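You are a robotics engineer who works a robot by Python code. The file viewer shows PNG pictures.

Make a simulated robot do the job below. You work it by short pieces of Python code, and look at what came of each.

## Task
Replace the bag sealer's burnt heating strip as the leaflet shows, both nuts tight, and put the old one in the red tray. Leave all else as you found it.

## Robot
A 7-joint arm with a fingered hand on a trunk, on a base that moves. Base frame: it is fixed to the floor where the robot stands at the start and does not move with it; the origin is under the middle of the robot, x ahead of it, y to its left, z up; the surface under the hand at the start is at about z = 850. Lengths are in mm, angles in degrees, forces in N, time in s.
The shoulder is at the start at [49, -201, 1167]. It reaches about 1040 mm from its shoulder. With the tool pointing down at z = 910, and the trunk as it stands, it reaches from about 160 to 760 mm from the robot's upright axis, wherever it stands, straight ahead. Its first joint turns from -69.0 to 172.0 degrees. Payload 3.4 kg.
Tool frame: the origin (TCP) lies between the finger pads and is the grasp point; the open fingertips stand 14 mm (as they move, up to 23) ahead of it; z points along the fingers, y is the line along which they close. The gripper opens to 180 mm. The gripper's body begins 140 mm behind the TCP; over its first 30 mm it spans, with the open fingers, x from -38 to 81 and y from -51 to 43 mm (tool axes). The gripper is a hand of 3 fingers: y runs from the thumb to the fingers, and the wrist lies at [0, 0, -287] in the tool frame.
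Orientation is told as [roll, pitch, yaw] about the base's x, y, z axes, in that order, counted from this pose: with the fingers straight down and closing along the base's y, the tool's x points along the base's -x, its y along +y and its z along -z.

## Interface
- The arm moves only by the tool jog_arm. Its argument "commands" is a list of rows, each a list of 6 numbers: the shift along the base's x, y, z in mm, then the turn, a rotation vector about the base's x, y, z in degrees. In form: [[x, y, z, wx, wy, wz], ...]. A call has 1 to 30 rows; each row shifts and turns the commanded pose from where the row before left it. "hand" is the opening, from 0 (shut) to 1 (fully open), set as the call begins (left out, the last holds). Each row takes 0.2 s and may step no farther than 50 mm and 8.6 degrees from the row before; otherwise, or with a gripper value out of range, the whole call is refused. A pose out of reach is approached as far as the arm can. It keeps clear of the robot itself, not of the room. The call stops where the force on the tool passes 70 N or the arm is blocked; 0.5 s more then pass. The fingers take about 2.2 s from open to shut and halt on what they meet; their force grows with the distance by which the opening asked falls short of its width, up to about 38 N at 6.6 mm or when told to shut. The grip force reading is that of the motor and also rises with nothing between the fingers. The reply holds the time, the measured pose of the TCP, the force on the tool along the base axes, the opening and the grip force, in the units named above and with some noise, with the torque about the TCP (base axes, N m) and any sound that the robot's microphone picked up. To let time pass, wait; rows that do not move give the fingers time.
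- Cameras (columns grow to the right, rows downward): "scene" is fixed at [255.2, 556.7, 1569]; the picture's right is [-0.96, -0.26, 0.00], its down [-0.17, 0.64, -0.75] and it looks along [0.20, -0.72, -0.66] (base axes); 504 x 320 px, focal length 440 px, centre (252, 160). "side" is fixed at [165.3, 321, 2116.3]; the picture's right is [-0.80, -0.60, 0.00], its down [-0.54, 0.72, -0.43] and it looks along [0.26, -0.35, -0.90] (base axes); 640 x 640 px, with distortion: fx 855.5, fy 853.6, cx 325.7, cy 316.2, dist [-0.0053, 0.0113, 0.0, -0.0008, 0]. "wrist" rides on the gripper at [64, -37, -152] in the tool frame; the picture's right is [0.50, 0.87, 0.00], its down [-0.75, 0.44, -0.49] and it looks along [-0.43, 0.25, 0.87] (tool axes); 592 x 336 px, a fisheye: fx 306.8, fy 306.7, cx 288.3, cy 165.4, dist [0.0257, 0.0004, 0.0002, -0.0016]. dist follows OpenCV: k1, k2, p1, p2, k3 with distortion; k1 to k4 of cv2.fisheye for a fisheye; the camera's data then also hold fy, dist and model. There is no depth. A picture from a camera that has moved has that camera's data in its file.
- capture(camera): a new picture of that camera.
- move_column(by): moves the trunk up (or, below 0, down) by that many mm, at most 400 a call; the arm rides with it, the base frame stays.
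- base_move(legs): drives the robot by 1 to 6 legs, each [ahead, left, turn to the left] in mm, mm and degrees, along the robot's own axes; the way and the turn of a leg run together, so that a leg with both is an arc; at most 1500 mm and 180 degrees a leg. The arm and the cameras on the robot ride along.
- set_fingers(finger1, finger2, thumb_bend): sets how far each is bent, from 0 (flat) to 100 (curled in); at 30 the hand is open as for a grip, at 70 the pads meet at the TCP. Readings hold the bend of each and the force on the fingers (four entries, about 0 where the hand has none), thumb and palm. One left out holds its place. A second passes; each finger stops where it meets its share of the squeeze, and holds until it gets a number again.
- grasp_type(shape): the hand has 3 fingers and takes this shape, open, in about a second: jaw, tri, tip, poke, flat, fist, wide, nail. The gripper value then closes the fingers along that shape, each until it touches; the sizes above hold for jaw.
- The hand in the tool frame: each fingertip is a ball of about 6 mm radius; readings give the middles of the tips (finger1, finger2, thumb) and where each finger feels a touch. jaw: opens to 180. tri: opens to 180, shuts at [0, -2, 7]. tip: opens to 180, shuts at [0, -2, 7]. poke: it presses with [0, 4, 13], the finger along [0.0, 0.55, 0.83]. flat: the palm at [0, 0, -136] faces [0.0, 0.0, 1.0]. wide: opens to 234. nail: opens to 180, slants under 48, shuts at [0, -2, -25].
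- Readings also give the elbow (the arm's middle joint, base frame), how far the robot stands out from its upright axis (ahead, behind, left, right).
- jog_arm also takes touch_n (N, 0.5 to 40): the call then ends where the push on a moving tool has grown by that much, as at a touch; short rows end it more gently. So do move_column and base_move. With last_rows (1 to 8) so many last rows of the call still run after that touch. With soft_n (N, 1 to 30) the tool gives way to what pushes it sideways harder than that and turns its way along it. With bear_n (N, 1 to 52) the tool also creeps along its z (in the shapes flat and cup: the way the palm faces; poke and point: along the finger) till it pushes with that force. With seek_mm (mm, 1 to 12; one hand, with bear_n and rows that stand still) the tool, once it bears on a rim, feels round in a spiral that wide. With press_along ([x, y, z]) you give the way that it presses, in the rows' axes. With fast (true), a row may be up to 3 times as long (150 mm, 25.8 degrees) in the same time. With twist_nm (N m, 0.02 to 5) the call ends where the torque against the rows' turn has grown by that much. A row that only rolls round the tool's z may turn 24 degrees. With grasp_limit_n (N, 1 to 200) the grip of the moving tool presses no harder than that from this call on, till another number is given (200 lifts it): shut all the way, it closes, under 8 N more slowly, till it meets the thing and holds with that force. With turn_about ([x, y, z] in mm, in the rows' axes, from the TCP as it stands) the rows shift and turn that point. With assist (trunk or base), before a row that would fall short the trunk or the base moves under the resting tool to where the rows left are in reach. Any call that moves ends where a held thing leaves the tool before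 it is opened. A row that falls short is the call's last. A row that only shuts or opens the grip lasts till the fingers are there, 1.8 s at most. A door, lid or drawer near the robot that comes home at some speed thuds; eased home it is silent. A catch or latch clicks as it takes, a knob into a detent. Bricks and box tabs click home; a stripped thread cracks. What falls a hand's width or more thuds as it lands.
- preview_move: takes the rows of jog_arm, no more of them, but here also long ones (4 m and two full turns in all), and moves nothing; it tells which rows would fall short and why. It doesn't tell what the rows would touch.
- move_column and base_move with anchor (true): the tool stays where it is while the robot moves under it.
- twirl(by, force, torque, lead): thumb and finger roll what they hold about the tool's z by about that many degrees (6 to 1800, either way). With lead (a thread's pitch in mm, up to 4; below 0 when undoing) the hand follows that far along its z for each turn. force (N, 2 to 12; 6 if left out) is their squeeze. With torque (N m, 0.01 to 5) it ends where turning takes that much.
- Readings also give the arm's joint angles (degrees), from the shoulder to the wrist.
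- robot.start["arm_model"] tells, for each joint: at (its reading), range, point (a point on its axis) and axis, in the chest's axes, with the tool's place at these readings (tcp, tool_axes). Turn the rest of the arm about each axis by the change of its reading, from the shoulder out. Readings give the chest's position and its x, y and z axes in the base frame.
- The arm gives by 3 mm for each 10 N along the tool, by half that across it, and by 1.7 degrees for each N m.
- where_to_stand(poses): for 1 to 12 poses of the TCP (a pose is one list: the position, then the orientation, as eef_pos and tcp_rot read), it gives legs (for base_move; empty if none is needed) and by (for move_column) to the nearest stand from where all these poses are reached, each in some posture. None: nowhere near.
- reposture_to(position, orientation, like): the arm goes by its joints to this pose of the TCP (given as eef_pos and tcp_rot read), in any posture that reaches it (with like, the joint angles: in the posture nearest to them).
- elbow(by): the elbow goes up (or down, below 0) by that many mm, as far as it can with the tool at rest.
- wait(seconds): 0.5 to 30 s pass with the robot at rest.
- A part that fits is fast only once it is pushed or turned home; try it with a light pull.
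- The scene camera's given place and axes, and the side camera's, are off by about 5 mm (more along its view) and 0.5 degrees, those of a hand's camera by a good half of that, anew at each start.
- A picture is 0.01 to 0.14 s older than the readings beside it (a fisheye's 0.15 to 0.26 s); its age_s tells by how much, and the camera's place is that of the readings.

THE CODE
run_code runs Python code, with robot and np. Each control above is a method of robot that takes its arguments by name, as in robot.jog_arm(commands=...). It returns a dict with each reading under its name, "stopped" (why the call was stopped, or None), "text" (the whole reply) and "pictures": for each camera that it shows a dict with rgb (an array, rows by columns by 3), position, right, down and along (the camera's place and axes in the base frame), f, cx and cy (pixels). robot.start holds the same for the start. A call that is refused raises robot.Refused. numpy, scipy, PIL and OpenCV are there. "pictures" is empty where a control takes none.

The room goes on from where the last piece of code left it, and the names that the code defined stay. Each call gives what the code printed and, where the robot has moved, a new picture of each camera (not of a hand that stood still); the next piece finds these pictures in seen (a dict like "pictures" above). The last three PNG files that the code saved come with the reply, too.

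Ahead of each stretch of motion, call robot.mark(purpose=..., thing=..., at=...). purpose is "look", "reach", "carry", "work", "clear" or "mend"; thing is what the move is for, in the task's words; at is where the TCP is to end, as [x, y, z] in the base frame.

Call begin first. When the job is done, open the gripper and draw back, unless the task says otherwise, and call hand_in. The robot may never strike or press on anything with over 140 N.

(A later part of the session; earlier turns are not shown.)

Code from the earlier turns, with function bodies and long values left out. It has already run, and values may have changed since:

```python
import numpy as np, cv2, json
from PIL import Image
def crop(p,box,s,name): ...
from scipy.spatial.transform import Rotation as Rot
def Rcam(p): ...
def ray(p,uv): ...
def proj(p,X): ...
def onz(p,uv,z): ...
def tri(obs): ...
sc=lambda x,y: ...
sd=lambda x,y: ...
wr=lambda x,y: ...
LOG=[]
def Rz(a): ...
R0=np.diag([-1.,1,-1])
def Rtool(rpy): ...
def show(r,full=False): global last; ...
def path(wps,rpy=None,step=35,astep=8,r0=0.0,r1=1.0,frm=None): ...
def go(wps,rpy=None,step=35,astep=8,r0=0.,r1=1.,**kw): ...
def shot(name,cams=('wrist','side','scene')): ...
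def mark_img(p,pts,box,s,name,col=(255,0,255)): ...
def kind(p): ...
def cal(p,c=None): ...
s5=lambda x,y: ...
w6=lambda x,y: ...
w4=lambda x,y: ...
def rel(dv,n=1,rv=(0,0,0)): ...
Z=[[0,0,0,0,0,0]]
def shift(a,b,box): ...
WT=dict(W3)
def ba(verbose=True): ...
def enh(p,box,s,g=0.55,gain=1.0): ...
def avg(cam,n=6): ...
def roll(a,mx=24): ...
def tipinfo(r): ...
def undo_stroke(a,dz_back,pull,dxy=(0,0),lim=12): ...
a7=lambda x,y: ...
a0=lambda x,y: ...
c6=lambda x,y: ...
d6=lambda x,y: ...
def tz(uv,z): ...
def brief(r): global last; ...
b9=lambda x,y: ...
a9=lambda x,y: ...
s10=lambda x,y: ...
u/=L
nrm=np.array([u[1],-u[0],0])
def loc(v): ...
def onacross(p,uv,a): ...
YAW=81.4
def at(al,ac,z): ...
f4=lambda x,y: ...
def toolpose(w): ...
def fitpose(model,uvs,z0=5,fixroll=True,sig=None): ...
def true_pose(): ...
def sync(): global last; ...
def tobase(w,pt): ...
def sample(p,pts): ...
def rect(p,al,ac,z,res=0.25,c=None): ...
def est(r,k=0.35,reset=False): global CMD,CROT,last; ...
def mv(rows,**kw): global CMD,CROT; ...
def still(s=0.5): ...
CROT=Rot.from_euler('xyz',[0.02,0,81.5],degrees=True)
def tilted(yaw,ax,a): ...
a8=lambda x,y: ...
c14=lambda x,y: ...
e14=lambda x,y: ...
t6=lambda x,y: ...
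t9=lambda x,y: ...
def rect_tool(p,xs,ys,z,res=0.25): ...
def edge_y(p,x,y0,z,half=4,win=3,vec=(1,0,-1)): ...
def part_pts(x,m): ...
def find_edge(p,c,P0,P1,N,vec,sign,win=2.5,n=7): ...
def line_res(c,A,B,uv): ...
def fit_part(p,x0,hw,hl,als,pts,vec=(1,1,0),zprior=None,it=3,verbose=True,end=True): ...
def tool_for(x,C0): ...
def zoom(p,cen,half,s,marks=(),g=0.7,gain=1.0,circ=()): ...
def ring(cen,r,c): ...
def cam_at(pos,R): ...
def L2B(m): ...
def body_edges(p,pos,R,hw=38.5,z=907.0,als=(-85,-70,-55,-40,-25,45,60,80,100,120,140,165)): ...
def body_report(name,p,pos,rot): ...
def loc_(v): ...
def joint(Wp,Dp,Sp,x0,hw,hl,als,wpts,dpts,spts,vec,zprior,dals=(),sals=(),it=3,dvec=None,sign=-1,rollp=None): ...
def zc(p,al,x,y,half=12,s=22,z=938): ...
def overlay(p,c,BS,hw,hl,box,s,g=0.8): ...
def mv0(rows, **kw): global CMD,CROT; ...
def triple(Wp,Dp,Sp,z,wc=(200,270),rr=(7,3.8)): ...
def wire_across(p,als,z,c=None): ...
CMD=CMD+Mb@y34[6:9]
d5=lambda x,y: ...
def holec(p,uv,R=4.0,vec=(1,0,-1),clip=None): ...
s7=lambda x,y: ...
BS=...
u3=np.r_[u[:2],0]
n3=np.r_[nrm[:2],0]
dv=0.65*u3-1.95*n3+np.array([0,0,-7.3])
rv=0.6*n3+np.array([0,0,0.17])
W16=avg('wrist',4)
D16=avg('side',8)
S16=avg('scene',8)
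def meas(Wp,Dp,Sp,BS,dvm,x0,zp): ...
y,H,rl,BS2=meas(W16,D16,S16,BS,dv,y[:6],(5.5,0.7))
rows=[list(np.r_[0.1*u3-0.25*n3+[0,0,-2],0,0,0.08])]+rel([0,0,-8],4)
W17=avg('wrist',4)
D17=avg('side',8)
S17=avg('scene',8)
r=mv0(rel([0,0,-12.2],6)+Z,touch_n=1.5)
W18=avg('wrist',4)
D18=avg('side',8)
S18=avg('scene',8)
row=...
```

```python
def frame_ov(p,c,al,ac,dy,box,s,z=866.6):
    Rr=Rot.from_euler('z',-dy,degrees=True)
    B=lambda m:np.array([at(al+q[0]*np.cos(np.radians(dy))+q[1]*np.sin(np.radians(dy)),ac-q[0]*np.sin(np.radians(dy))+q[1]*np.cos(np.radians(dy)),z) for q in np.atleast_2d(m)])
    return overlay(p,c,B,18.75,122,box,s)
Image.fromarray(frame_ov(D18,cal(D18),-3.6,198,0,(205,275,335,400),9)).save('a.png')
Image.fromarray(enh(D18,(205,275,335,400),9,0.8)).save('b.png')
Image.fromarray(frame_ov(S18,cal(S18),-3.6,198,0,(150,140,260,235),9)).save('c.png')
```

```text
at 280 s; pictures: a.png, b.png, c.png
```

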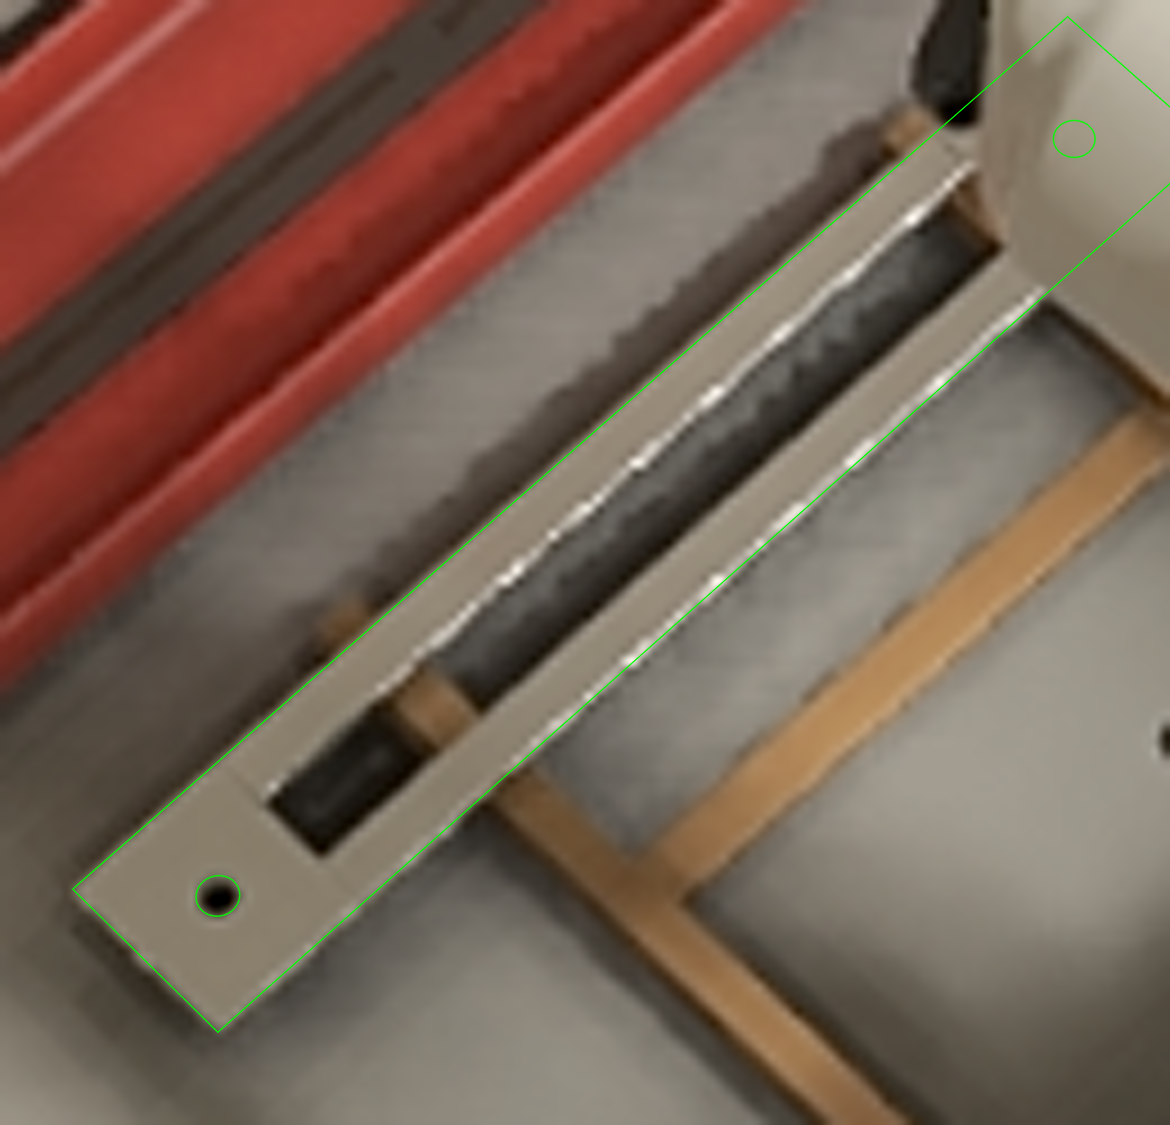

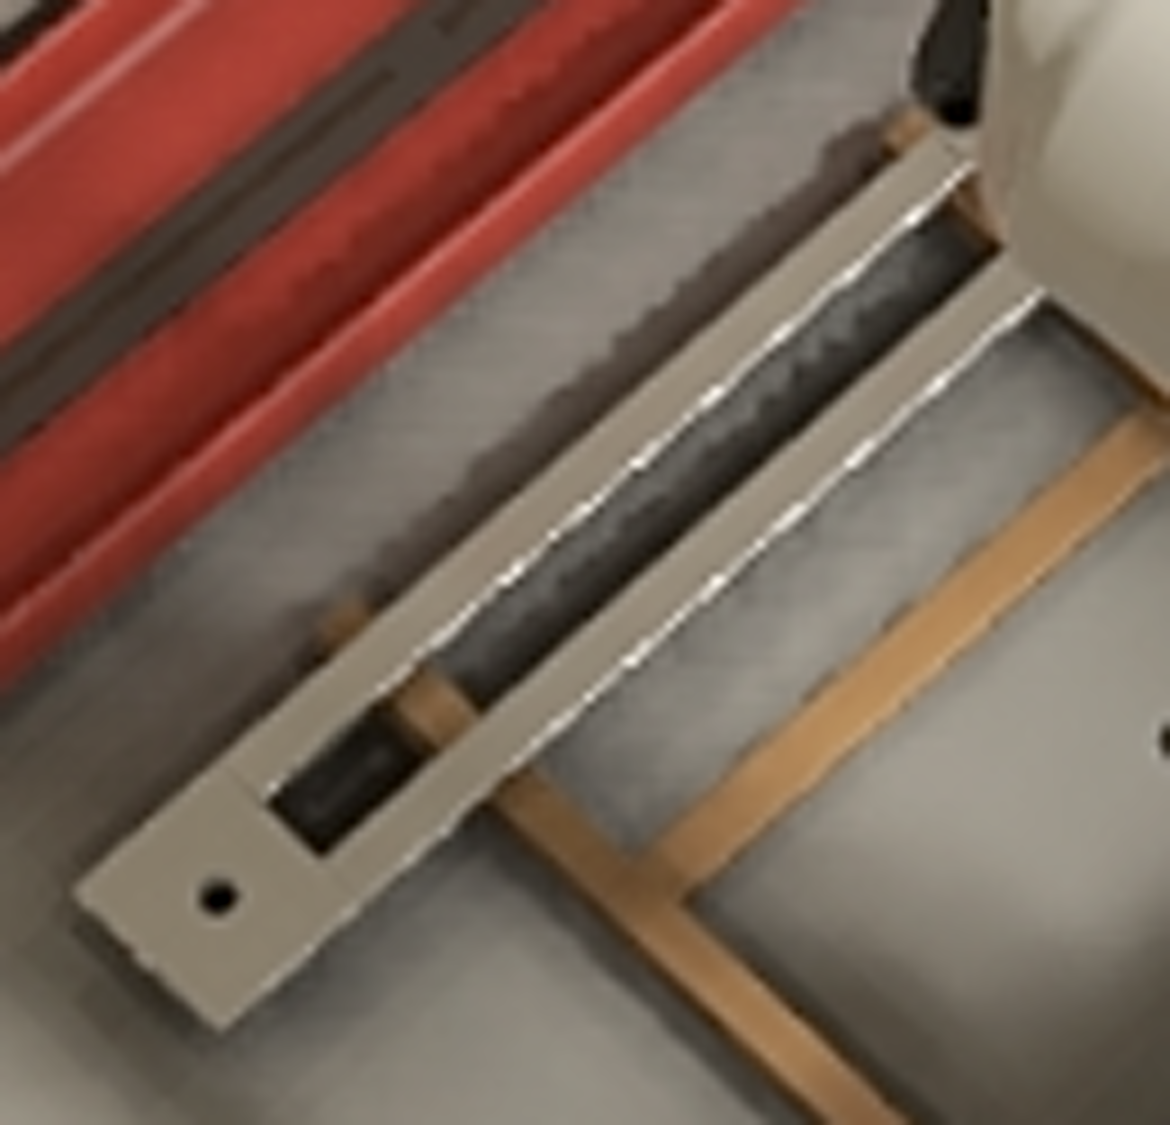

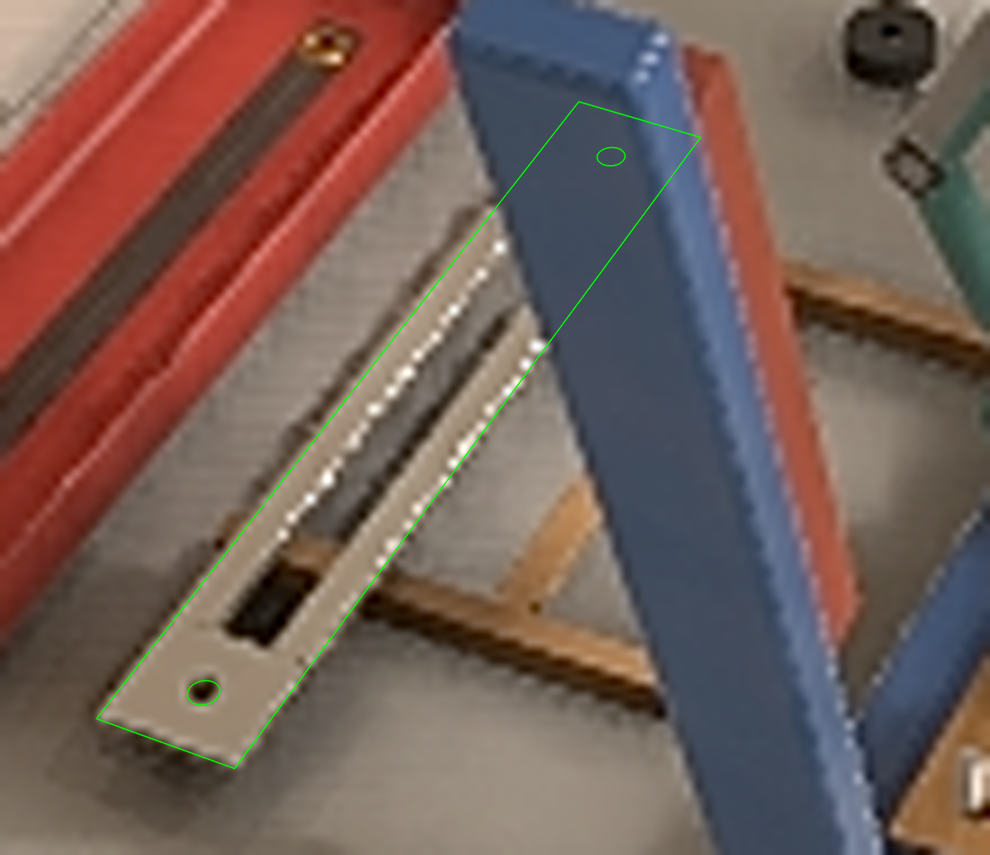

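```python
for i,l in enumerate(LOG):
    if 'fingertips' in l and 150<l['time_s']<205:
        print(i,l['time_s'],loc(l['eef_pos']),l['width'],l['finger forces'],l['fingertips'],l.get('finger bends',''),l.get('mean force',l['force']))
print(LOG[-1].keys())
```

```text
54 152.5 [141.5 105.9 883.5] 24.3 [7.0, 6.7, 0.1, 0.0, 9.4, 0.0] [[15.0, 7.7, 6.9], [-15.3, 6.9, 7.2], [-0.3, -18.5, 5.9]]  [0.0, -0.4, -0.5]
55 154.6 [140.6 104.7 869.8] 24.5 [8.5, 8.1, 0.1, 0.0, 11.7, 0.1] [[15.0, 7.8, 6.1], [-15.3, 6.9, 7.2], [-0.3, -18.5, 5.9]]  [0.3, 0.6, 0.4]
56 155.1 [140.5 104.7 869.8] 25.6 [6.7, 7.1, 0.1, 0.0, 9.5, 0.0] [[15.6, 7.8, 7.4], [-15.3, 6.9, 7.2], [-0.3, -18.5, 5.9]]  [0.62, 0.47, 0.42]
57 156.5 [140.5 104.7 869.6] 38.8 [0.0, 0.0, 0.1, 0.0, 0.0, 0.0] [[21.3, 11.7, 7.2], [-22.0, 11.6, 7.0], [-0.4, -24.4, 7.2]]  [-0.1, 0.01, 0.23]
58 157.5 [138.3 106.4 899.3] 38.8 [0.1, 0.0, 0.0, 0.0, 0.0, 0.1] [[21.3, 11.7, 7.2], [-21.6, 13.3, 5.9], [-0.4, -24.4, 7.2]]  [-0.2, -0.1, 0.0]
59 160.4 [-30.7  -9.9 954.6] 73.8 [0.0, 0.0, 0.0, 0.1, 0.0, 0.0] [[36.8, 21.5, 6.7], [-37.0, 20.7, 6.6], [0.0, -42.6, 6.7]]  [-0.1, -0.1, 0.1]
60 161.9 [-26.6  -7.4 932.7] 73.8 [0.0, 0.0, 0.0, 0.0, 0.0, 0.0] [[36.8, 21.5, 6.7], [-37.0, 20.7, 6.6], [0.0, -42.6, 6.7]]  [0.16, 0.16, -0.37]
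61 164.6 [-26.8  -9.4 932.5] 42.9 [11.3, 10.6, 0.0, 0.0, 17.8, 0.0] [[11.8, 12.0, 4.7], [-13.0, 12.5, 4.5], [0.1, -33.4, 7.1]]  [-2.08, 0.35, 0.1]
62 165.1 [-26.7  -9.5 932.5] 43.3 [11.6, 10.5, 0.0, 0.1, 18.3, 0.0] [[11.8, 12.0, 4.7], [-13.0, 12.5, 4.5], [0.1, -33.4, 7.1]]  [-4.1, 0.39, 0.35]
63 167.6 [-26.9  -8.6 956. ] 41.5 [9.0, 8.5, 0.0, 0.0, 17.6, 0.0] [[7.1, 12.1, 4.2], [-8.4, 11.9, 2.6], [0.1, -33.4, 7.1]]  [0.13, 0.33, -0.89]
64 169.9 [-26.7  -9.8 935.7] 41.4 [8.4, 8.7, 0.0, 0.0, 16.0, 0.0] [[5.7, 11.6, 3.4], [-7.3, 12.5, 3.3], [0.1, -33.4, 7.1]]  [-0.87, 0.54, -0.05]
65 171.6 [-26.9  -9.7 935.6] 73.9 [0.0, 0.1, 0.1, 0.0, 0.0, 0.0] [[37.0, 20.3, 6.8], [-37.0, 21.6, 7.4], [0.6, -44.2, 7.3]]  [-0.39, -0.07, -0.05]
66 172.9 [ -1.   -7.9 932. ] 73.6 [0.0, 0.0, 0.1, 0.1, 0.0, 0.1] [[37.0, 20.3, 6.8], [-37.0, 21.6, 7.4], [0.6, -44.2, 7.3]]  [0.9, 0.6, -0.6]
67 174.3 [ -0.8  -7.7 932. ] 38.2 [2.9, 3.0, 0.0, 0.1, 6.0, 0.0] [[27.6, 16.1, 6.4], [-27.0, 16.0, 7.8], [-0.2, -29.5, 11.2]]  [0.93, 0.08, -0.03]
68 174.9 [ -0.8  -7.9 931.9] 38.1 [3.1, 3.1, 0.1, 0.1, 6.0, 0.0] [[27.6, 16.1, 6.4], [-27.0, 16.0, 7.8], [-0.2, -29.5, 11.2]]  [0.2, 0.2, 0.1]
69 176.6 [ -1.6  -7.3 958.8] 38.1 [3.1, 3.1, 0.1, 0.1, 5.9, 0.0] [[27.6, 16.1, 6.4], [-27.0, 16.0, 7.8], [-0.2, -29.5, 11.2]]  [-0.24, 0.49, -0.5]
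70 180.1 [ -4.  189.6 881.7] 38.0 [3.0, 2.8, 0.1, 0.0, 5.5, 0.0] [[27.6, 16.1, 6.4], [-27.0, 16.0, 7.8], [-0.2, -29.5, 11.2]]  [0.0, 0.2, -0.7]
71 182.2 [ -4.6 190.6 867.1] 37.1 [2.9, 2.5, 0.0, 0.1, 6.9, 0.0] [[25.8, 15.2, 7.2], [-27.4, 14.9, 7.2], [0.6, -29.6, 10.2]]  [0.2, 0.0, 1.6]
72 182.7 [ -4.6 190.6 867.2] 37.1 [2.8, 2.6, 0.0, 0.1, 6.7, 0.0] [[25.8, 15.2, 7.2], [-27.4, 14.9, 7.2], [0.6, -29.6, 10.2]]  [0.28, 0.31, 0.36]
73 184.3 [ -4.7 190.6 867. ] 66.5 [0.0, 0.0, 0.0, 0.0, 0.1, 0.0] [[34.8, 19.9, 6.8], [-34.4, 20.5, 8.8], [-0.3, -40.1, 8.2]]  [-0.24, 0.21, 0.3]
74 187.3 [ -0.5  -1.3 942.9] 66.4 [0.0, 0.1, 0.0, 0.1, 0.0, 0.0] [[34.8, 19.9, 6.8], [-34.4, 20.5, 8.8], [-0.3, -40.1, 8.2]]  [0.3, 0.0, 0.3]
75 188.3 [  0.   -2.9 930. ] 66.4 [0.0, 0.1, 0.0, 0.0, 0.0, 0.1] [[34.8, 19.9, 6.8], [-34.4, 20.5, 8.8], [-0.3, -40.1, 8.2]]  [0.3, -0.3, -0.5]
76 188.8 [ -0.4  -3.2 929.8] 66.4 [0.1, 0.1, 0.0, 0.0, 0.0, 0.0] [[34.8, 19.9, 6.8], [-34.4, 20.5, 8.8], [-0.3, -40.1, 8.2]]  [-0.45, 0.49, 0.29]
77 190.3 [ -1.1  -0.9 930.4] 25.2 [0.3, 1.4, 0.0, 0.0, 2.0, 0.0] [[27.1, 14.6, 6.5], [-28.8, 15.0, 6.3], [0.3, -15.1, 7.6]]  [-0.33, 0.04, 0.2]
78 190.8 [ -0.6  -0.6 930.4] 25.7 [0.2, 0.1, 0.1, 0.1, 1.8, 0.0] [[27.3, 16.3, 6.2], [-25.3, 15.6, 8.2], [-0.3, -13.8, 7.8]]  [0.98, -0.15, -0.3]
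79 192.4 [ -0.3  -5.4 931.1] 60.8 [0.0, 0.1, 0.0, 0.1, 0.0, 0.0] [[32.1, 19.4, 7.0], [-32.7, 18.8, 7.7], [-0.1, -37.0, 8.4]]  [-0.3, -0.9, -0.5]
80 192.9 [ -0.4  -5.5 931.2] 60.8 [0.1, 0.1, 0.0, 0.0, 0.0, 0.1] [[32.1, 19.4, 7.0], [-32.7, 18.8, 7.7], [-0.1, -37.0, 8.4]]  [0.04, -0.2, -0.1]
81 194.6 [ -0.4  -5.4 931.1] 34.7 [2.2, 1.7, 0.0, 0.0, 3.7, 0.0] [[18.8, 13.2, 7.2], [-20.6, 13.2, 6.8], [-0.8, -24.8, 7.5]]  [-0.07, -0.35, 0.01]
82 195.6 [ -0.5  -5.6 931.1] 34.7 [2.6, 1.9, 0.1, 0.0, 4.1, 0.1] [[17.9, 12.4, 6.7], [-21.6, 12.5, 7.0], [0.1, -24.5, 8.3]]  [-0.25, -0.2, 0.2]
83 197.4 [ -1.   -6.2 959.2] 34.2 [2.6, 1.1, 0.0, 0.0, 3.8, 0.1] [[19.6, 12.5, 7.1], [-20.4, 11.4, 6.5], [0.1, -24.5, 8.3]]  [-1.2, -0.3, -0.2]
84 197.9 [ -1.1  -6.3 959.4] 34.2 [2.6, 1.2, 0.0, 0.1, 3.8, 0.1] [[19.6, 12.5, 7.1], [-20.4, 11.4, 6.5], [0.1, -24.5, 8.3]]  [0.5, 0.16, -0.24]
85 199.8 [  1.3  -6.1 971.5] 34.2 [2.4, 1.3, 0.1, 0.0, 3.7, 0.0] [[19.6, 12.5, 7.1], [-20.4, 11.4, 6.5], [0.1, -24.5, 8.3]]  [0.0, 0.0, -0.7]
86 200.3 [  1.4  -5.9 971.6] 34.2 [2.4, 1.4, 0.0, 0.0, 3.7, 0.0] [[19.6, 12.5, 7.1], [-20.4, 11.4, 6.5], [0.1, -24.5, 8.3]]  [-0.14, -0.29, -0.15]
87 203.4 [ -8.1  94.6 882. ] 36.0 [2.8, 1.3, 0.0, 0.0, 4.0, 0.1] [[19.6, 12.5, 7.1], [-21.9, 12.3, 7.5], [-0.6, -24.3, 6.5]]  [0.1, -0.1, 0.4]
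88 204.8 [ -8.4  93.5 871.5] 36.0 [2.7, 2.0, 0.1, 0.1, 4.1, 0.0] [[19.6, 12.5, 7.1], [-21.9, 12.3, 7.5], [-0.6, -24.3, 6.5]]  [0.6, -0.5, 1.5]
dict_keys(['stopped', 'text', 'time_s', 'eef_pos', 'tcp_rot', 'force', 'mean force', 'ft_torque', 'width', 'gripper_force', 'shape', 'bend', 'finger forces', 'fingertips', 'touch', 'joint angles', 'elbow', 'trunk travel left (down, up)', 'robot x, y, heading', 'stands out', 'chest position', 'chest axes'])
at 280 s; pictures: none, as the robot has not moved
```

```python
robot.mark(purpose='clear',thing='brown cover',at=[float(v) for v in at(0.5,-8,950).round(1)])
r=mv0(Z*4,hand=0.37)
tgt=at(-3.6,189.6,890)
robot.mark(purpose='reach',thing='metal frame',at=[float(v) for v in at(-3.6,189.6,869.8).round(1)])
rows=path([at(0.6,-8.9,953),at(-2,110,953),at(-3.6,189.6,925),tgt],rpy=[0,0,YAW],step=35)
print(len(rows))
r=mv(rows+Z)
still(); W19=avg('wrist',4); D19=avg('side',8)
Image.fromarray(enh(W19,(130,0,430,336),4,0.8)).save('a.png')
Image.fromarray(enh(D19,(290,300,470,480),6,0.8)).save('b.png')
cw=cam_at(CMD,CROT.as_matrix()@R0)
Image.fromarray(frame_ov(W19,cw,-3.6,198.2,0,(130,0,430,336),4)).save('a.png')
```

```text
est [  0.7  -8.9 929.3] [ 0.01 -0.5  81.7 ] read [  0.4  -8.9 930.9] cam [  1.4  -9.7 929.4] F [0.0, -0.24, -0.11] T [0.01, -0.02, -0.01] w 65.5 ff [0.1, 0.0, 0.0, 0.0, 0.0, 0.0]  
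10
  est [ -3.6 189.2 889.9] [ 0.08 -0.01 81.47] read [ -3.2 188.8 889.9] cam [ -4.1 188.4 889.6] F [-0.1, 0.1, -0.1] T [0.01, 0.0, 0.02] w 65.5 ff [0.1, 0.1, 0.1, 0.0, 0.0, 0.0]  
  est [ -3.6 189.2 889.9] [ 0.08 -0.01 81.47] read [ -3.2 188.8 889.7] cam [ -4.1 188.3 889.4] F [-0.21, 0.05, -0.13] T [0.01, -0.03, -0.02] w 65.5 ff [0.0, 0.0, 0.0, 0.0, 0.1, 0.1]
at 285 s; pictures: scene, wrist, side, b.png, a.png
```

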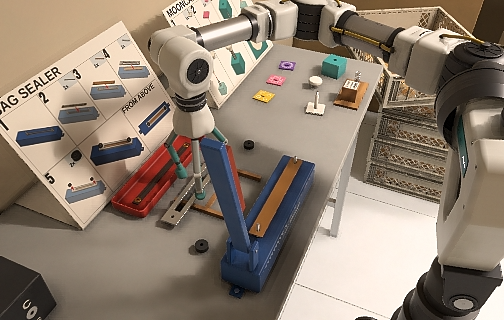

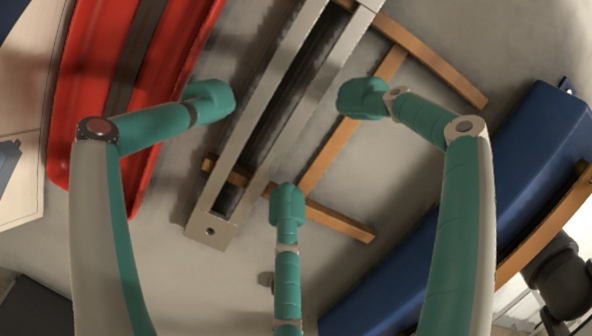

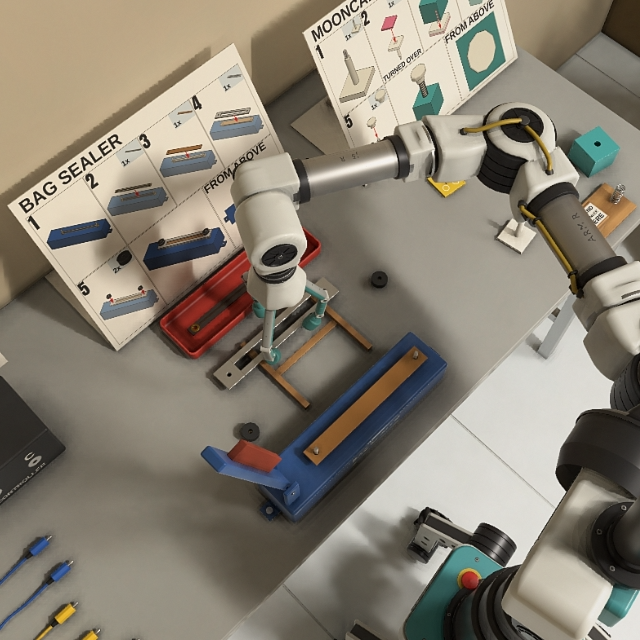

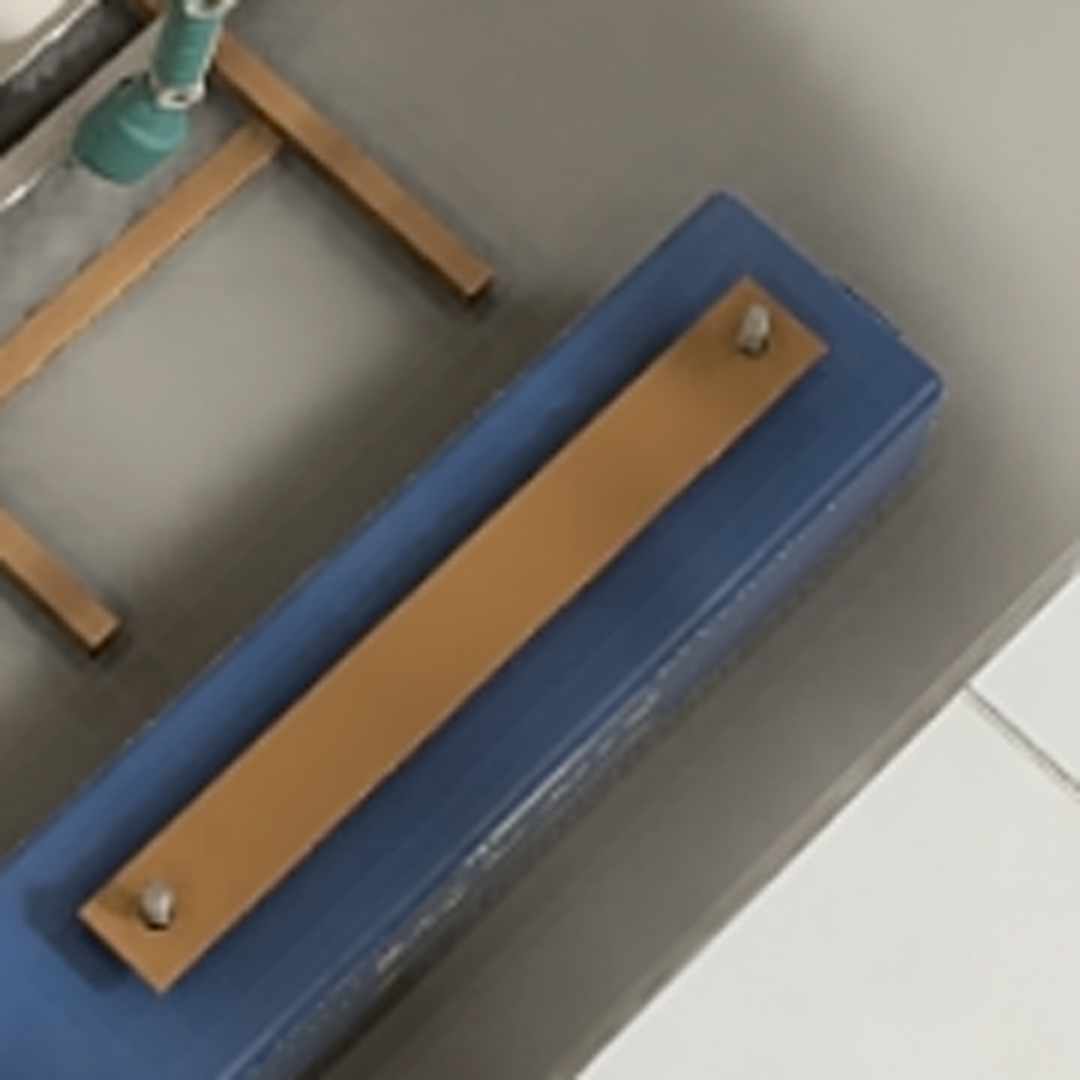

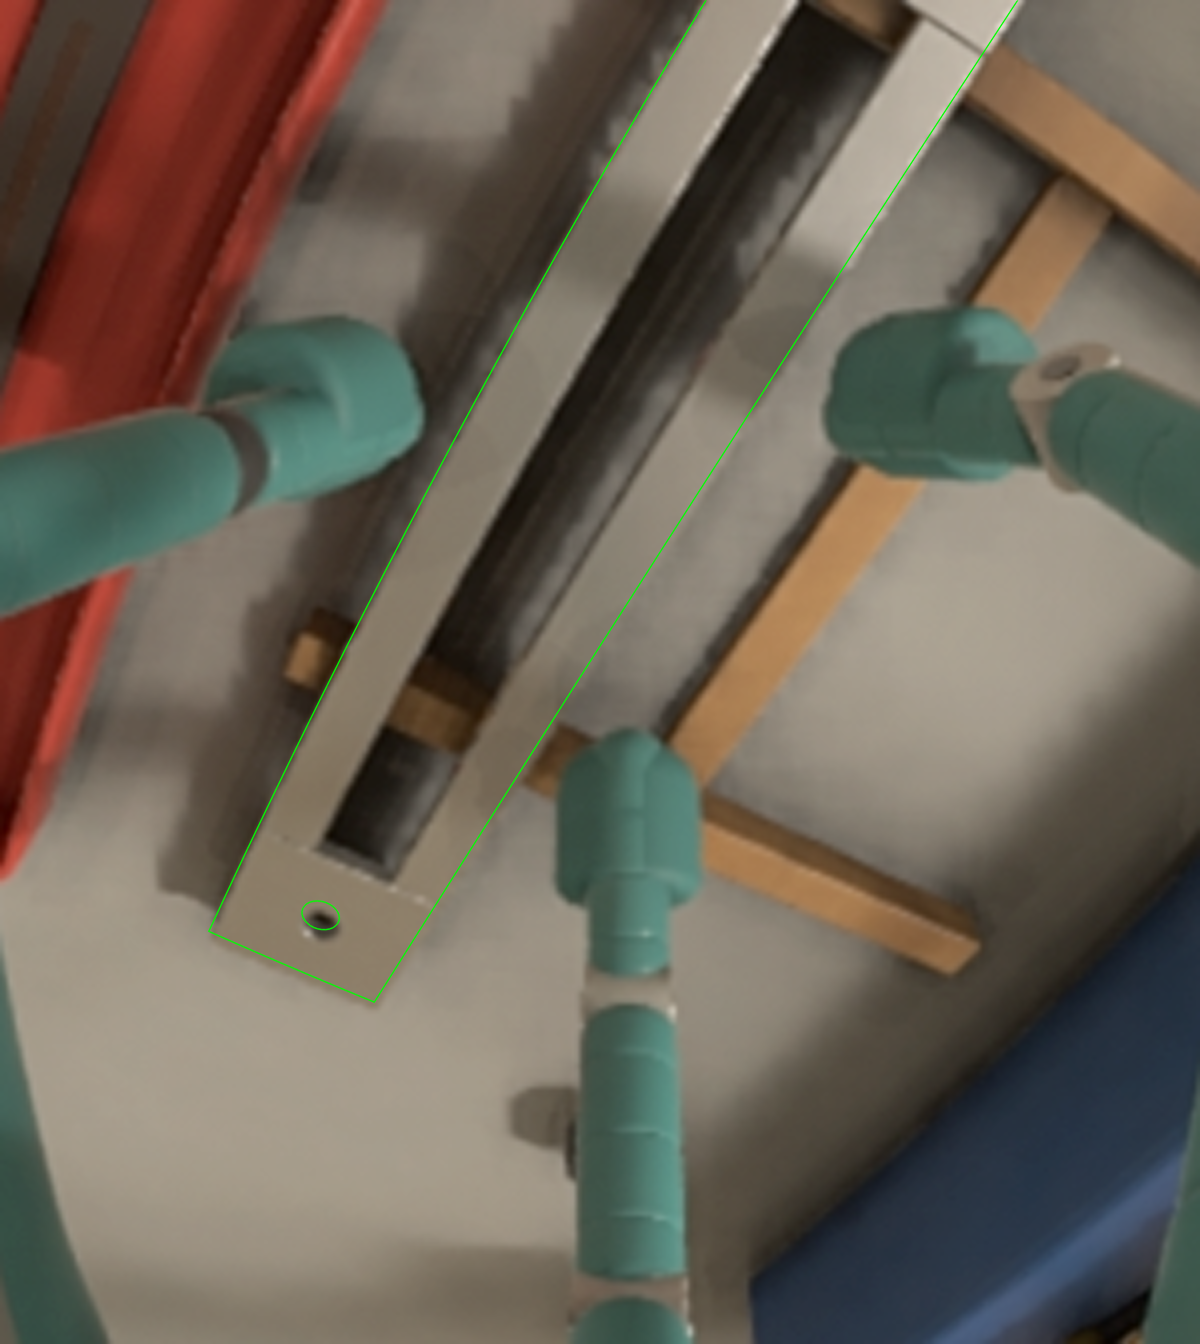

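```python
tgt=at(-3.3,190.3,869.9)
r=mv0(rel(tgt-CMD,2)+Z,grasp_limit_n=14)
r=robot.set_fingers(finger1=59.5,finger2=59.5,thumb_bend=70); est(r,k=0); print(r['fingertips'],r['bend'])
r=robot.wait(seconds=0.5); est(r,k=0); print(r['fingertips'],r['bend'],r['touch'])
W20=avg('wrist',4); D20=avg('side',8)
cw=cam_at(CMD,CROT.as_matrix()@R0)
Image.fromarray(frame_ov(W20,cw,-3.6,198.2,0,(130,0,430,336),4)).save('a.png')
Image.fromarray(frame_ov(D20,cal(D20),-3.6,198.2,0,(205,265,355,400),8)).save('b.png')
```

```text
est [ -3.3 190.3 869.9] [ 0.08 -0.01 81.47] read [ -3.6 190.6 871.3] cam [ -2.2 190.9 868.7] F [0.2, 0.9, 0.1] T [-0.05, 0.01, 0.02] w 65.5 ff [0.0, 0.0, 0.0, 0.0, 0.1, 0.0]  
  est [ -3.3 190.3 869.9] [ 0.08 -0.01 81.47] read [ -3.5 191.  870.8] cam [ -2.  191.2 868.3] F [0.19, 0.1, 0.1] T [0.0, 0.0, 0.01] w 38.1 ff [4.1, 4.1, 0.0, 0.0, 7.6, 0.1]  
[[27.1, 15.4, 6.8], [-26.9, 14.1, 7.1], [-0.1, -31.5, 10.9]] [59.0, 59.0, 63.0]
  est [ -3.3 190.3 869.9] [ 0.08 -0.01 81.47] read [ -3.2 191.5 869.2] cam [ -2.3 192.  869. ] F [0.42, -0.17, 0.27] T [0.01, -0.01, -0.01] w 37.6 ff [4.2, 4.1, 0.1, 0.0, 7.7, 0.1]  
[[27.4, 12.3, 7.0], [-27.2, 12.7, 6.3], [-0.3, -32.2, 11.1]] [59.0, 59.0, 62.0] [[25.8, 8.7, 7.3], [-26.9, 9.5, 6.7], [0.3, -29.7, 7.3]]
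at 288 s; pictures: scene, wrist, side, a.png, b.png
```

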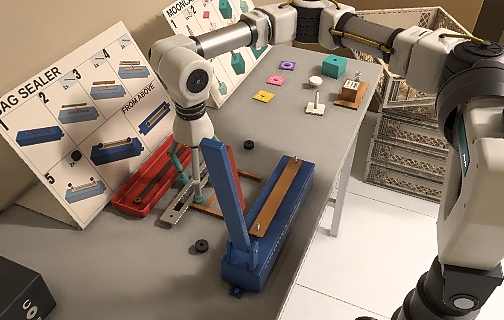

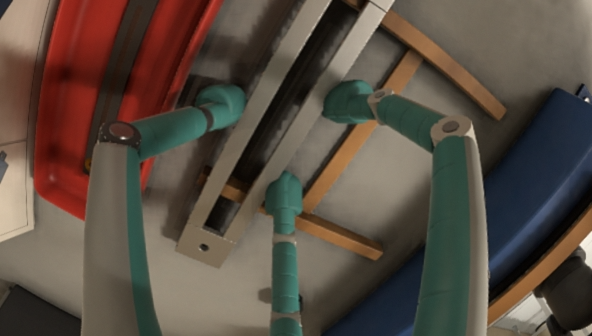

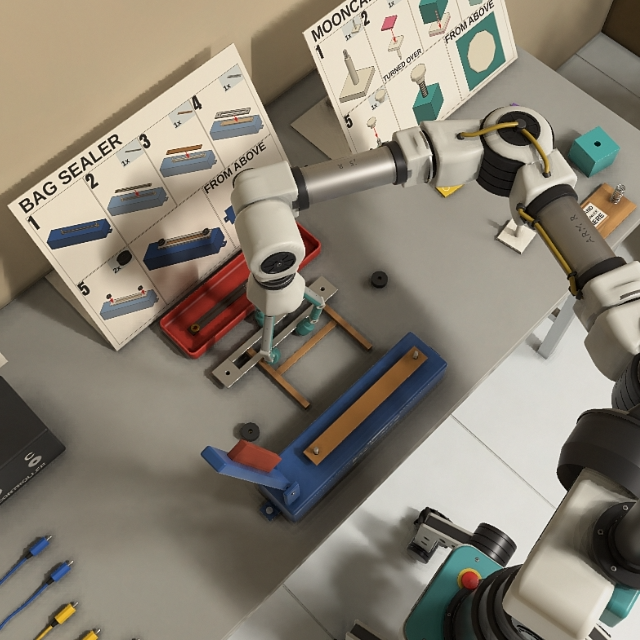

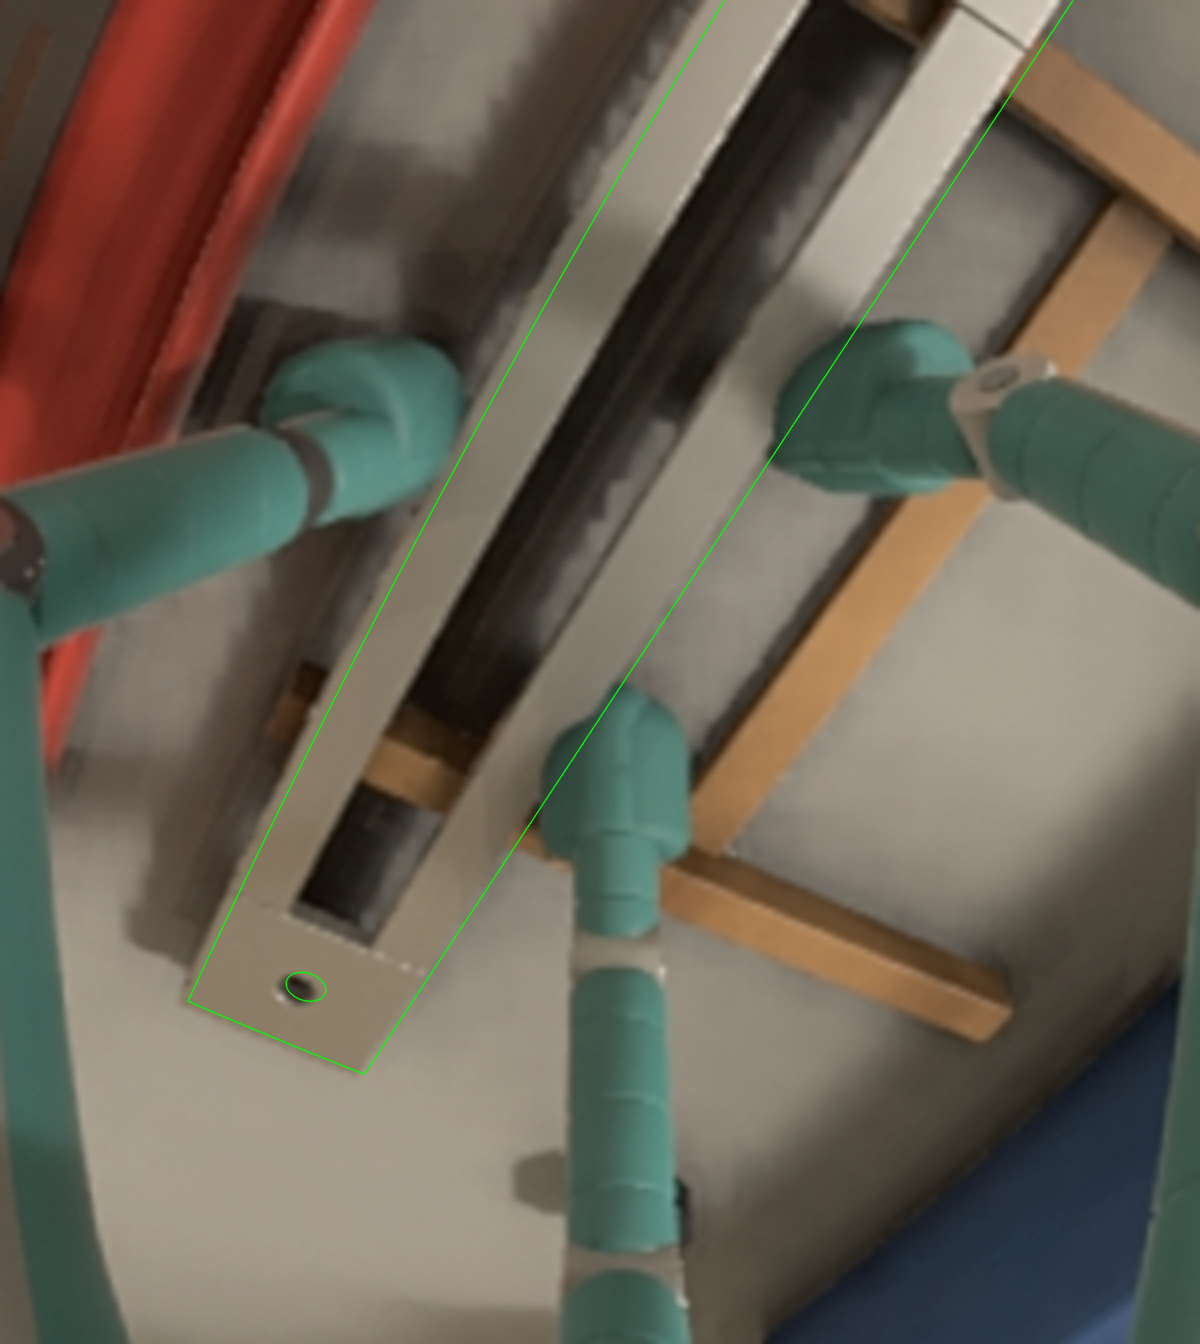

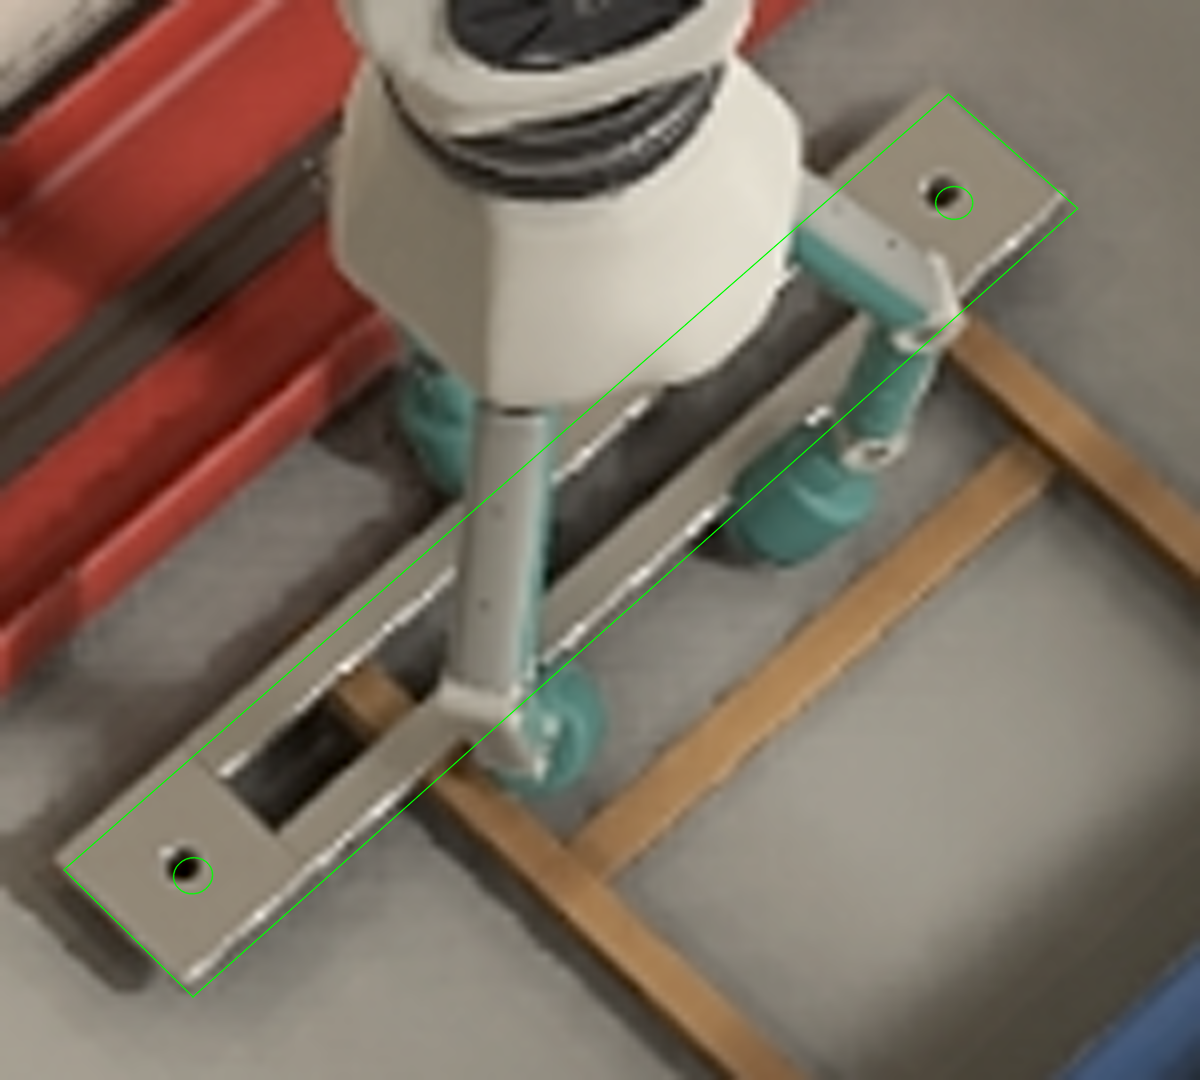

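```python
P=at(0.3,-10.8,960.0)
robot.mark(purpose='carry',thing='metal frame',at=[float(v) for v in at(0.3,-10.8,932.3).round(1)])
rows=path([at(-3.3,190.3,915),at(-1,70,964),P],rpy=[0,0,YAW],step=24)
print(len(rows))
r=mv(rows+Z)
still(); W21=avg('wrist',4); D21=avg('side',8); S21=avg('scene',8)
print(r['fingertips'],r['touch'])
Image.fromarray(enh(W21,(130,0,430,336),4,0.8)).save('a.png')
Image.fromarray(enh(D21,(290,300,470,480),6,0.8)).save('b.png')
Image.fromarray(enh(S21,(220,120,330,260),7,0.8)).save('c.png')
```

```text
14
  est [ -1.7 170.1 918.6] [ 0.33 -0.06 81.55] read [ -1.4 170.2 918.9] cam [ -1.9 169.9 918.3] F [0.9, 0.5, -0.5] T [-0.01, 0.11, -0.01] w 30.4 ff [0.0, 0.1, 0.1, 0.0, 0.0, 0.1] stopped in row 6: the held thing left the tool; the commande 
  est [ -1.7 170.1 918.6] [ 0.33 -0.06 81.55] read [ -1.6 170.5 919.1] cam [ -1.9 169.9 917.8] F [0.08, -0.12, 0.38] T [0.02, 0.01, 0.02] w 30.5 ff [0.0, 0.0, 0.0, 0.0, 0.0, 0.0]  
Traceback (most recent call last):
  File "code90", line 7, in <module>
    print(r['fingertips'],r['touch'])
                          ~^^^^^^^^^
KeyError: 'touch'
at 290 s; pictures: scene, wrist, side
```

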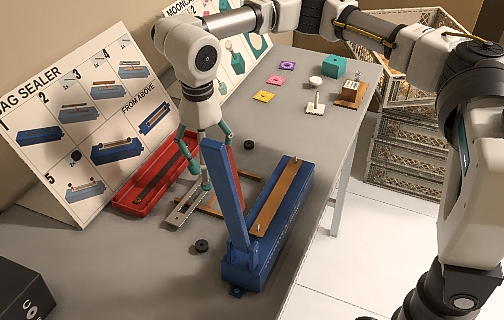

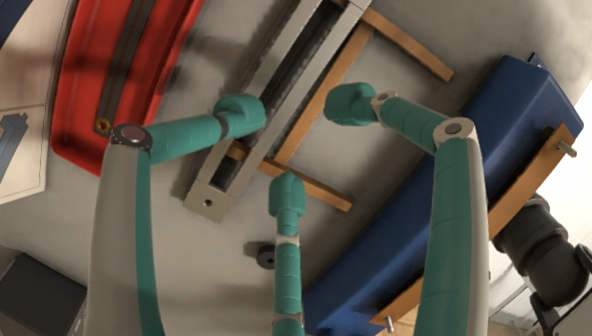

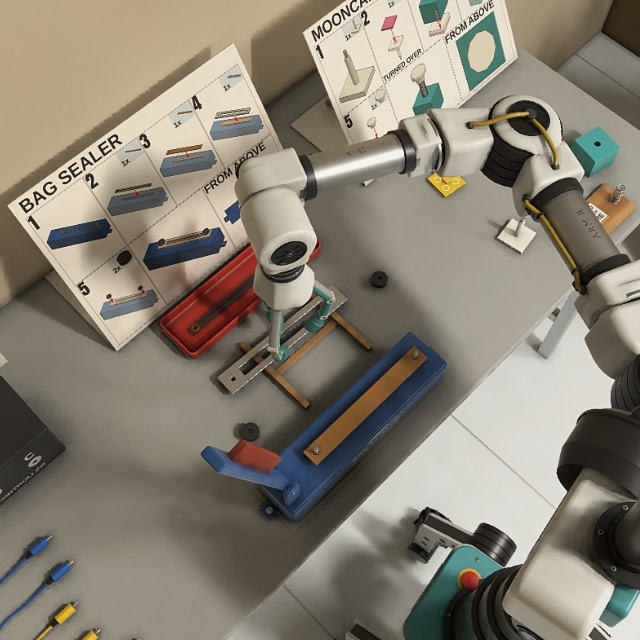

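```python
print(r['text'])
print(LOG[-3]['fingertips'],LOG[-2]['fingertips'],LOG[-1]['fingertips'])
Image.fromarray(enh(W21,(130,0,430,336),4,0.8)).save('a.png')
Image.fromarray(enh(D21,(205,275,355,410),8,0.8)).save('b.png')
Image.fromarray(enh(S21,(150,140,260,240),9,0.8)).save('c.png')
```

```text
time_s: 289.5
eef_pos: [539.6, -88.7, 918.9]
tcp_rot: [0.3, 0.0, 81.6]
force: [0.9, 0.5, -0.5]
ft_torque: [-0.01, 0.11, -0.01]
width: 30.4
gripper_force: 0.0
shape: fingers
bend: [59.0, 59.0, 65.0]
finger forces: [0.0, 0.1, 0.1, 0.0, 0.0, 0.1]
fingertips: [[27.0, 16.0, 7.2], [-27.1, 15.9, 7.3], [0.1, -19.9, 9.0]]
joint angles: [96.9, 36.4, -85.6, 94.4, -88.5, 95.2, 66.5]
elbow: [376.2, -403.1, 1177.6]
joints allow a turn about the tool's z of: [100.0, -230.0]
trunk travel left (down, up): [-275.0, 267.0]
robot x, y, heading: [1.2, -0.4, -0.0]
stands out: [647.0, 255.0, 238.0, 482.0]
chest position: [35.2, -4.0, 1169.5]
chest axes: [[0.9949, 0.0004, -0.1006], [0.0, 1.0, 0.0037], [0.1006, -0.0037, 0.9949]]
stopped in row 6: the held thing left the tool; the commanded pose is now the measured one
[[27.4, 12.3, 7.0], [-27.2, 12.7, 6.3], [-0.3, -32.2, 11.1]] [[27.0, 16.0, 7.2], [-27.1, 15.9, 7.3], [0.1, -19.9, 9.0]] [[27.0, 16.0, 7.2], [-27.1, 15.9, 7.3], [0.1, -19.9, 9.0]]
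at 290 s; pictures: a.png, b.png, c.png
```

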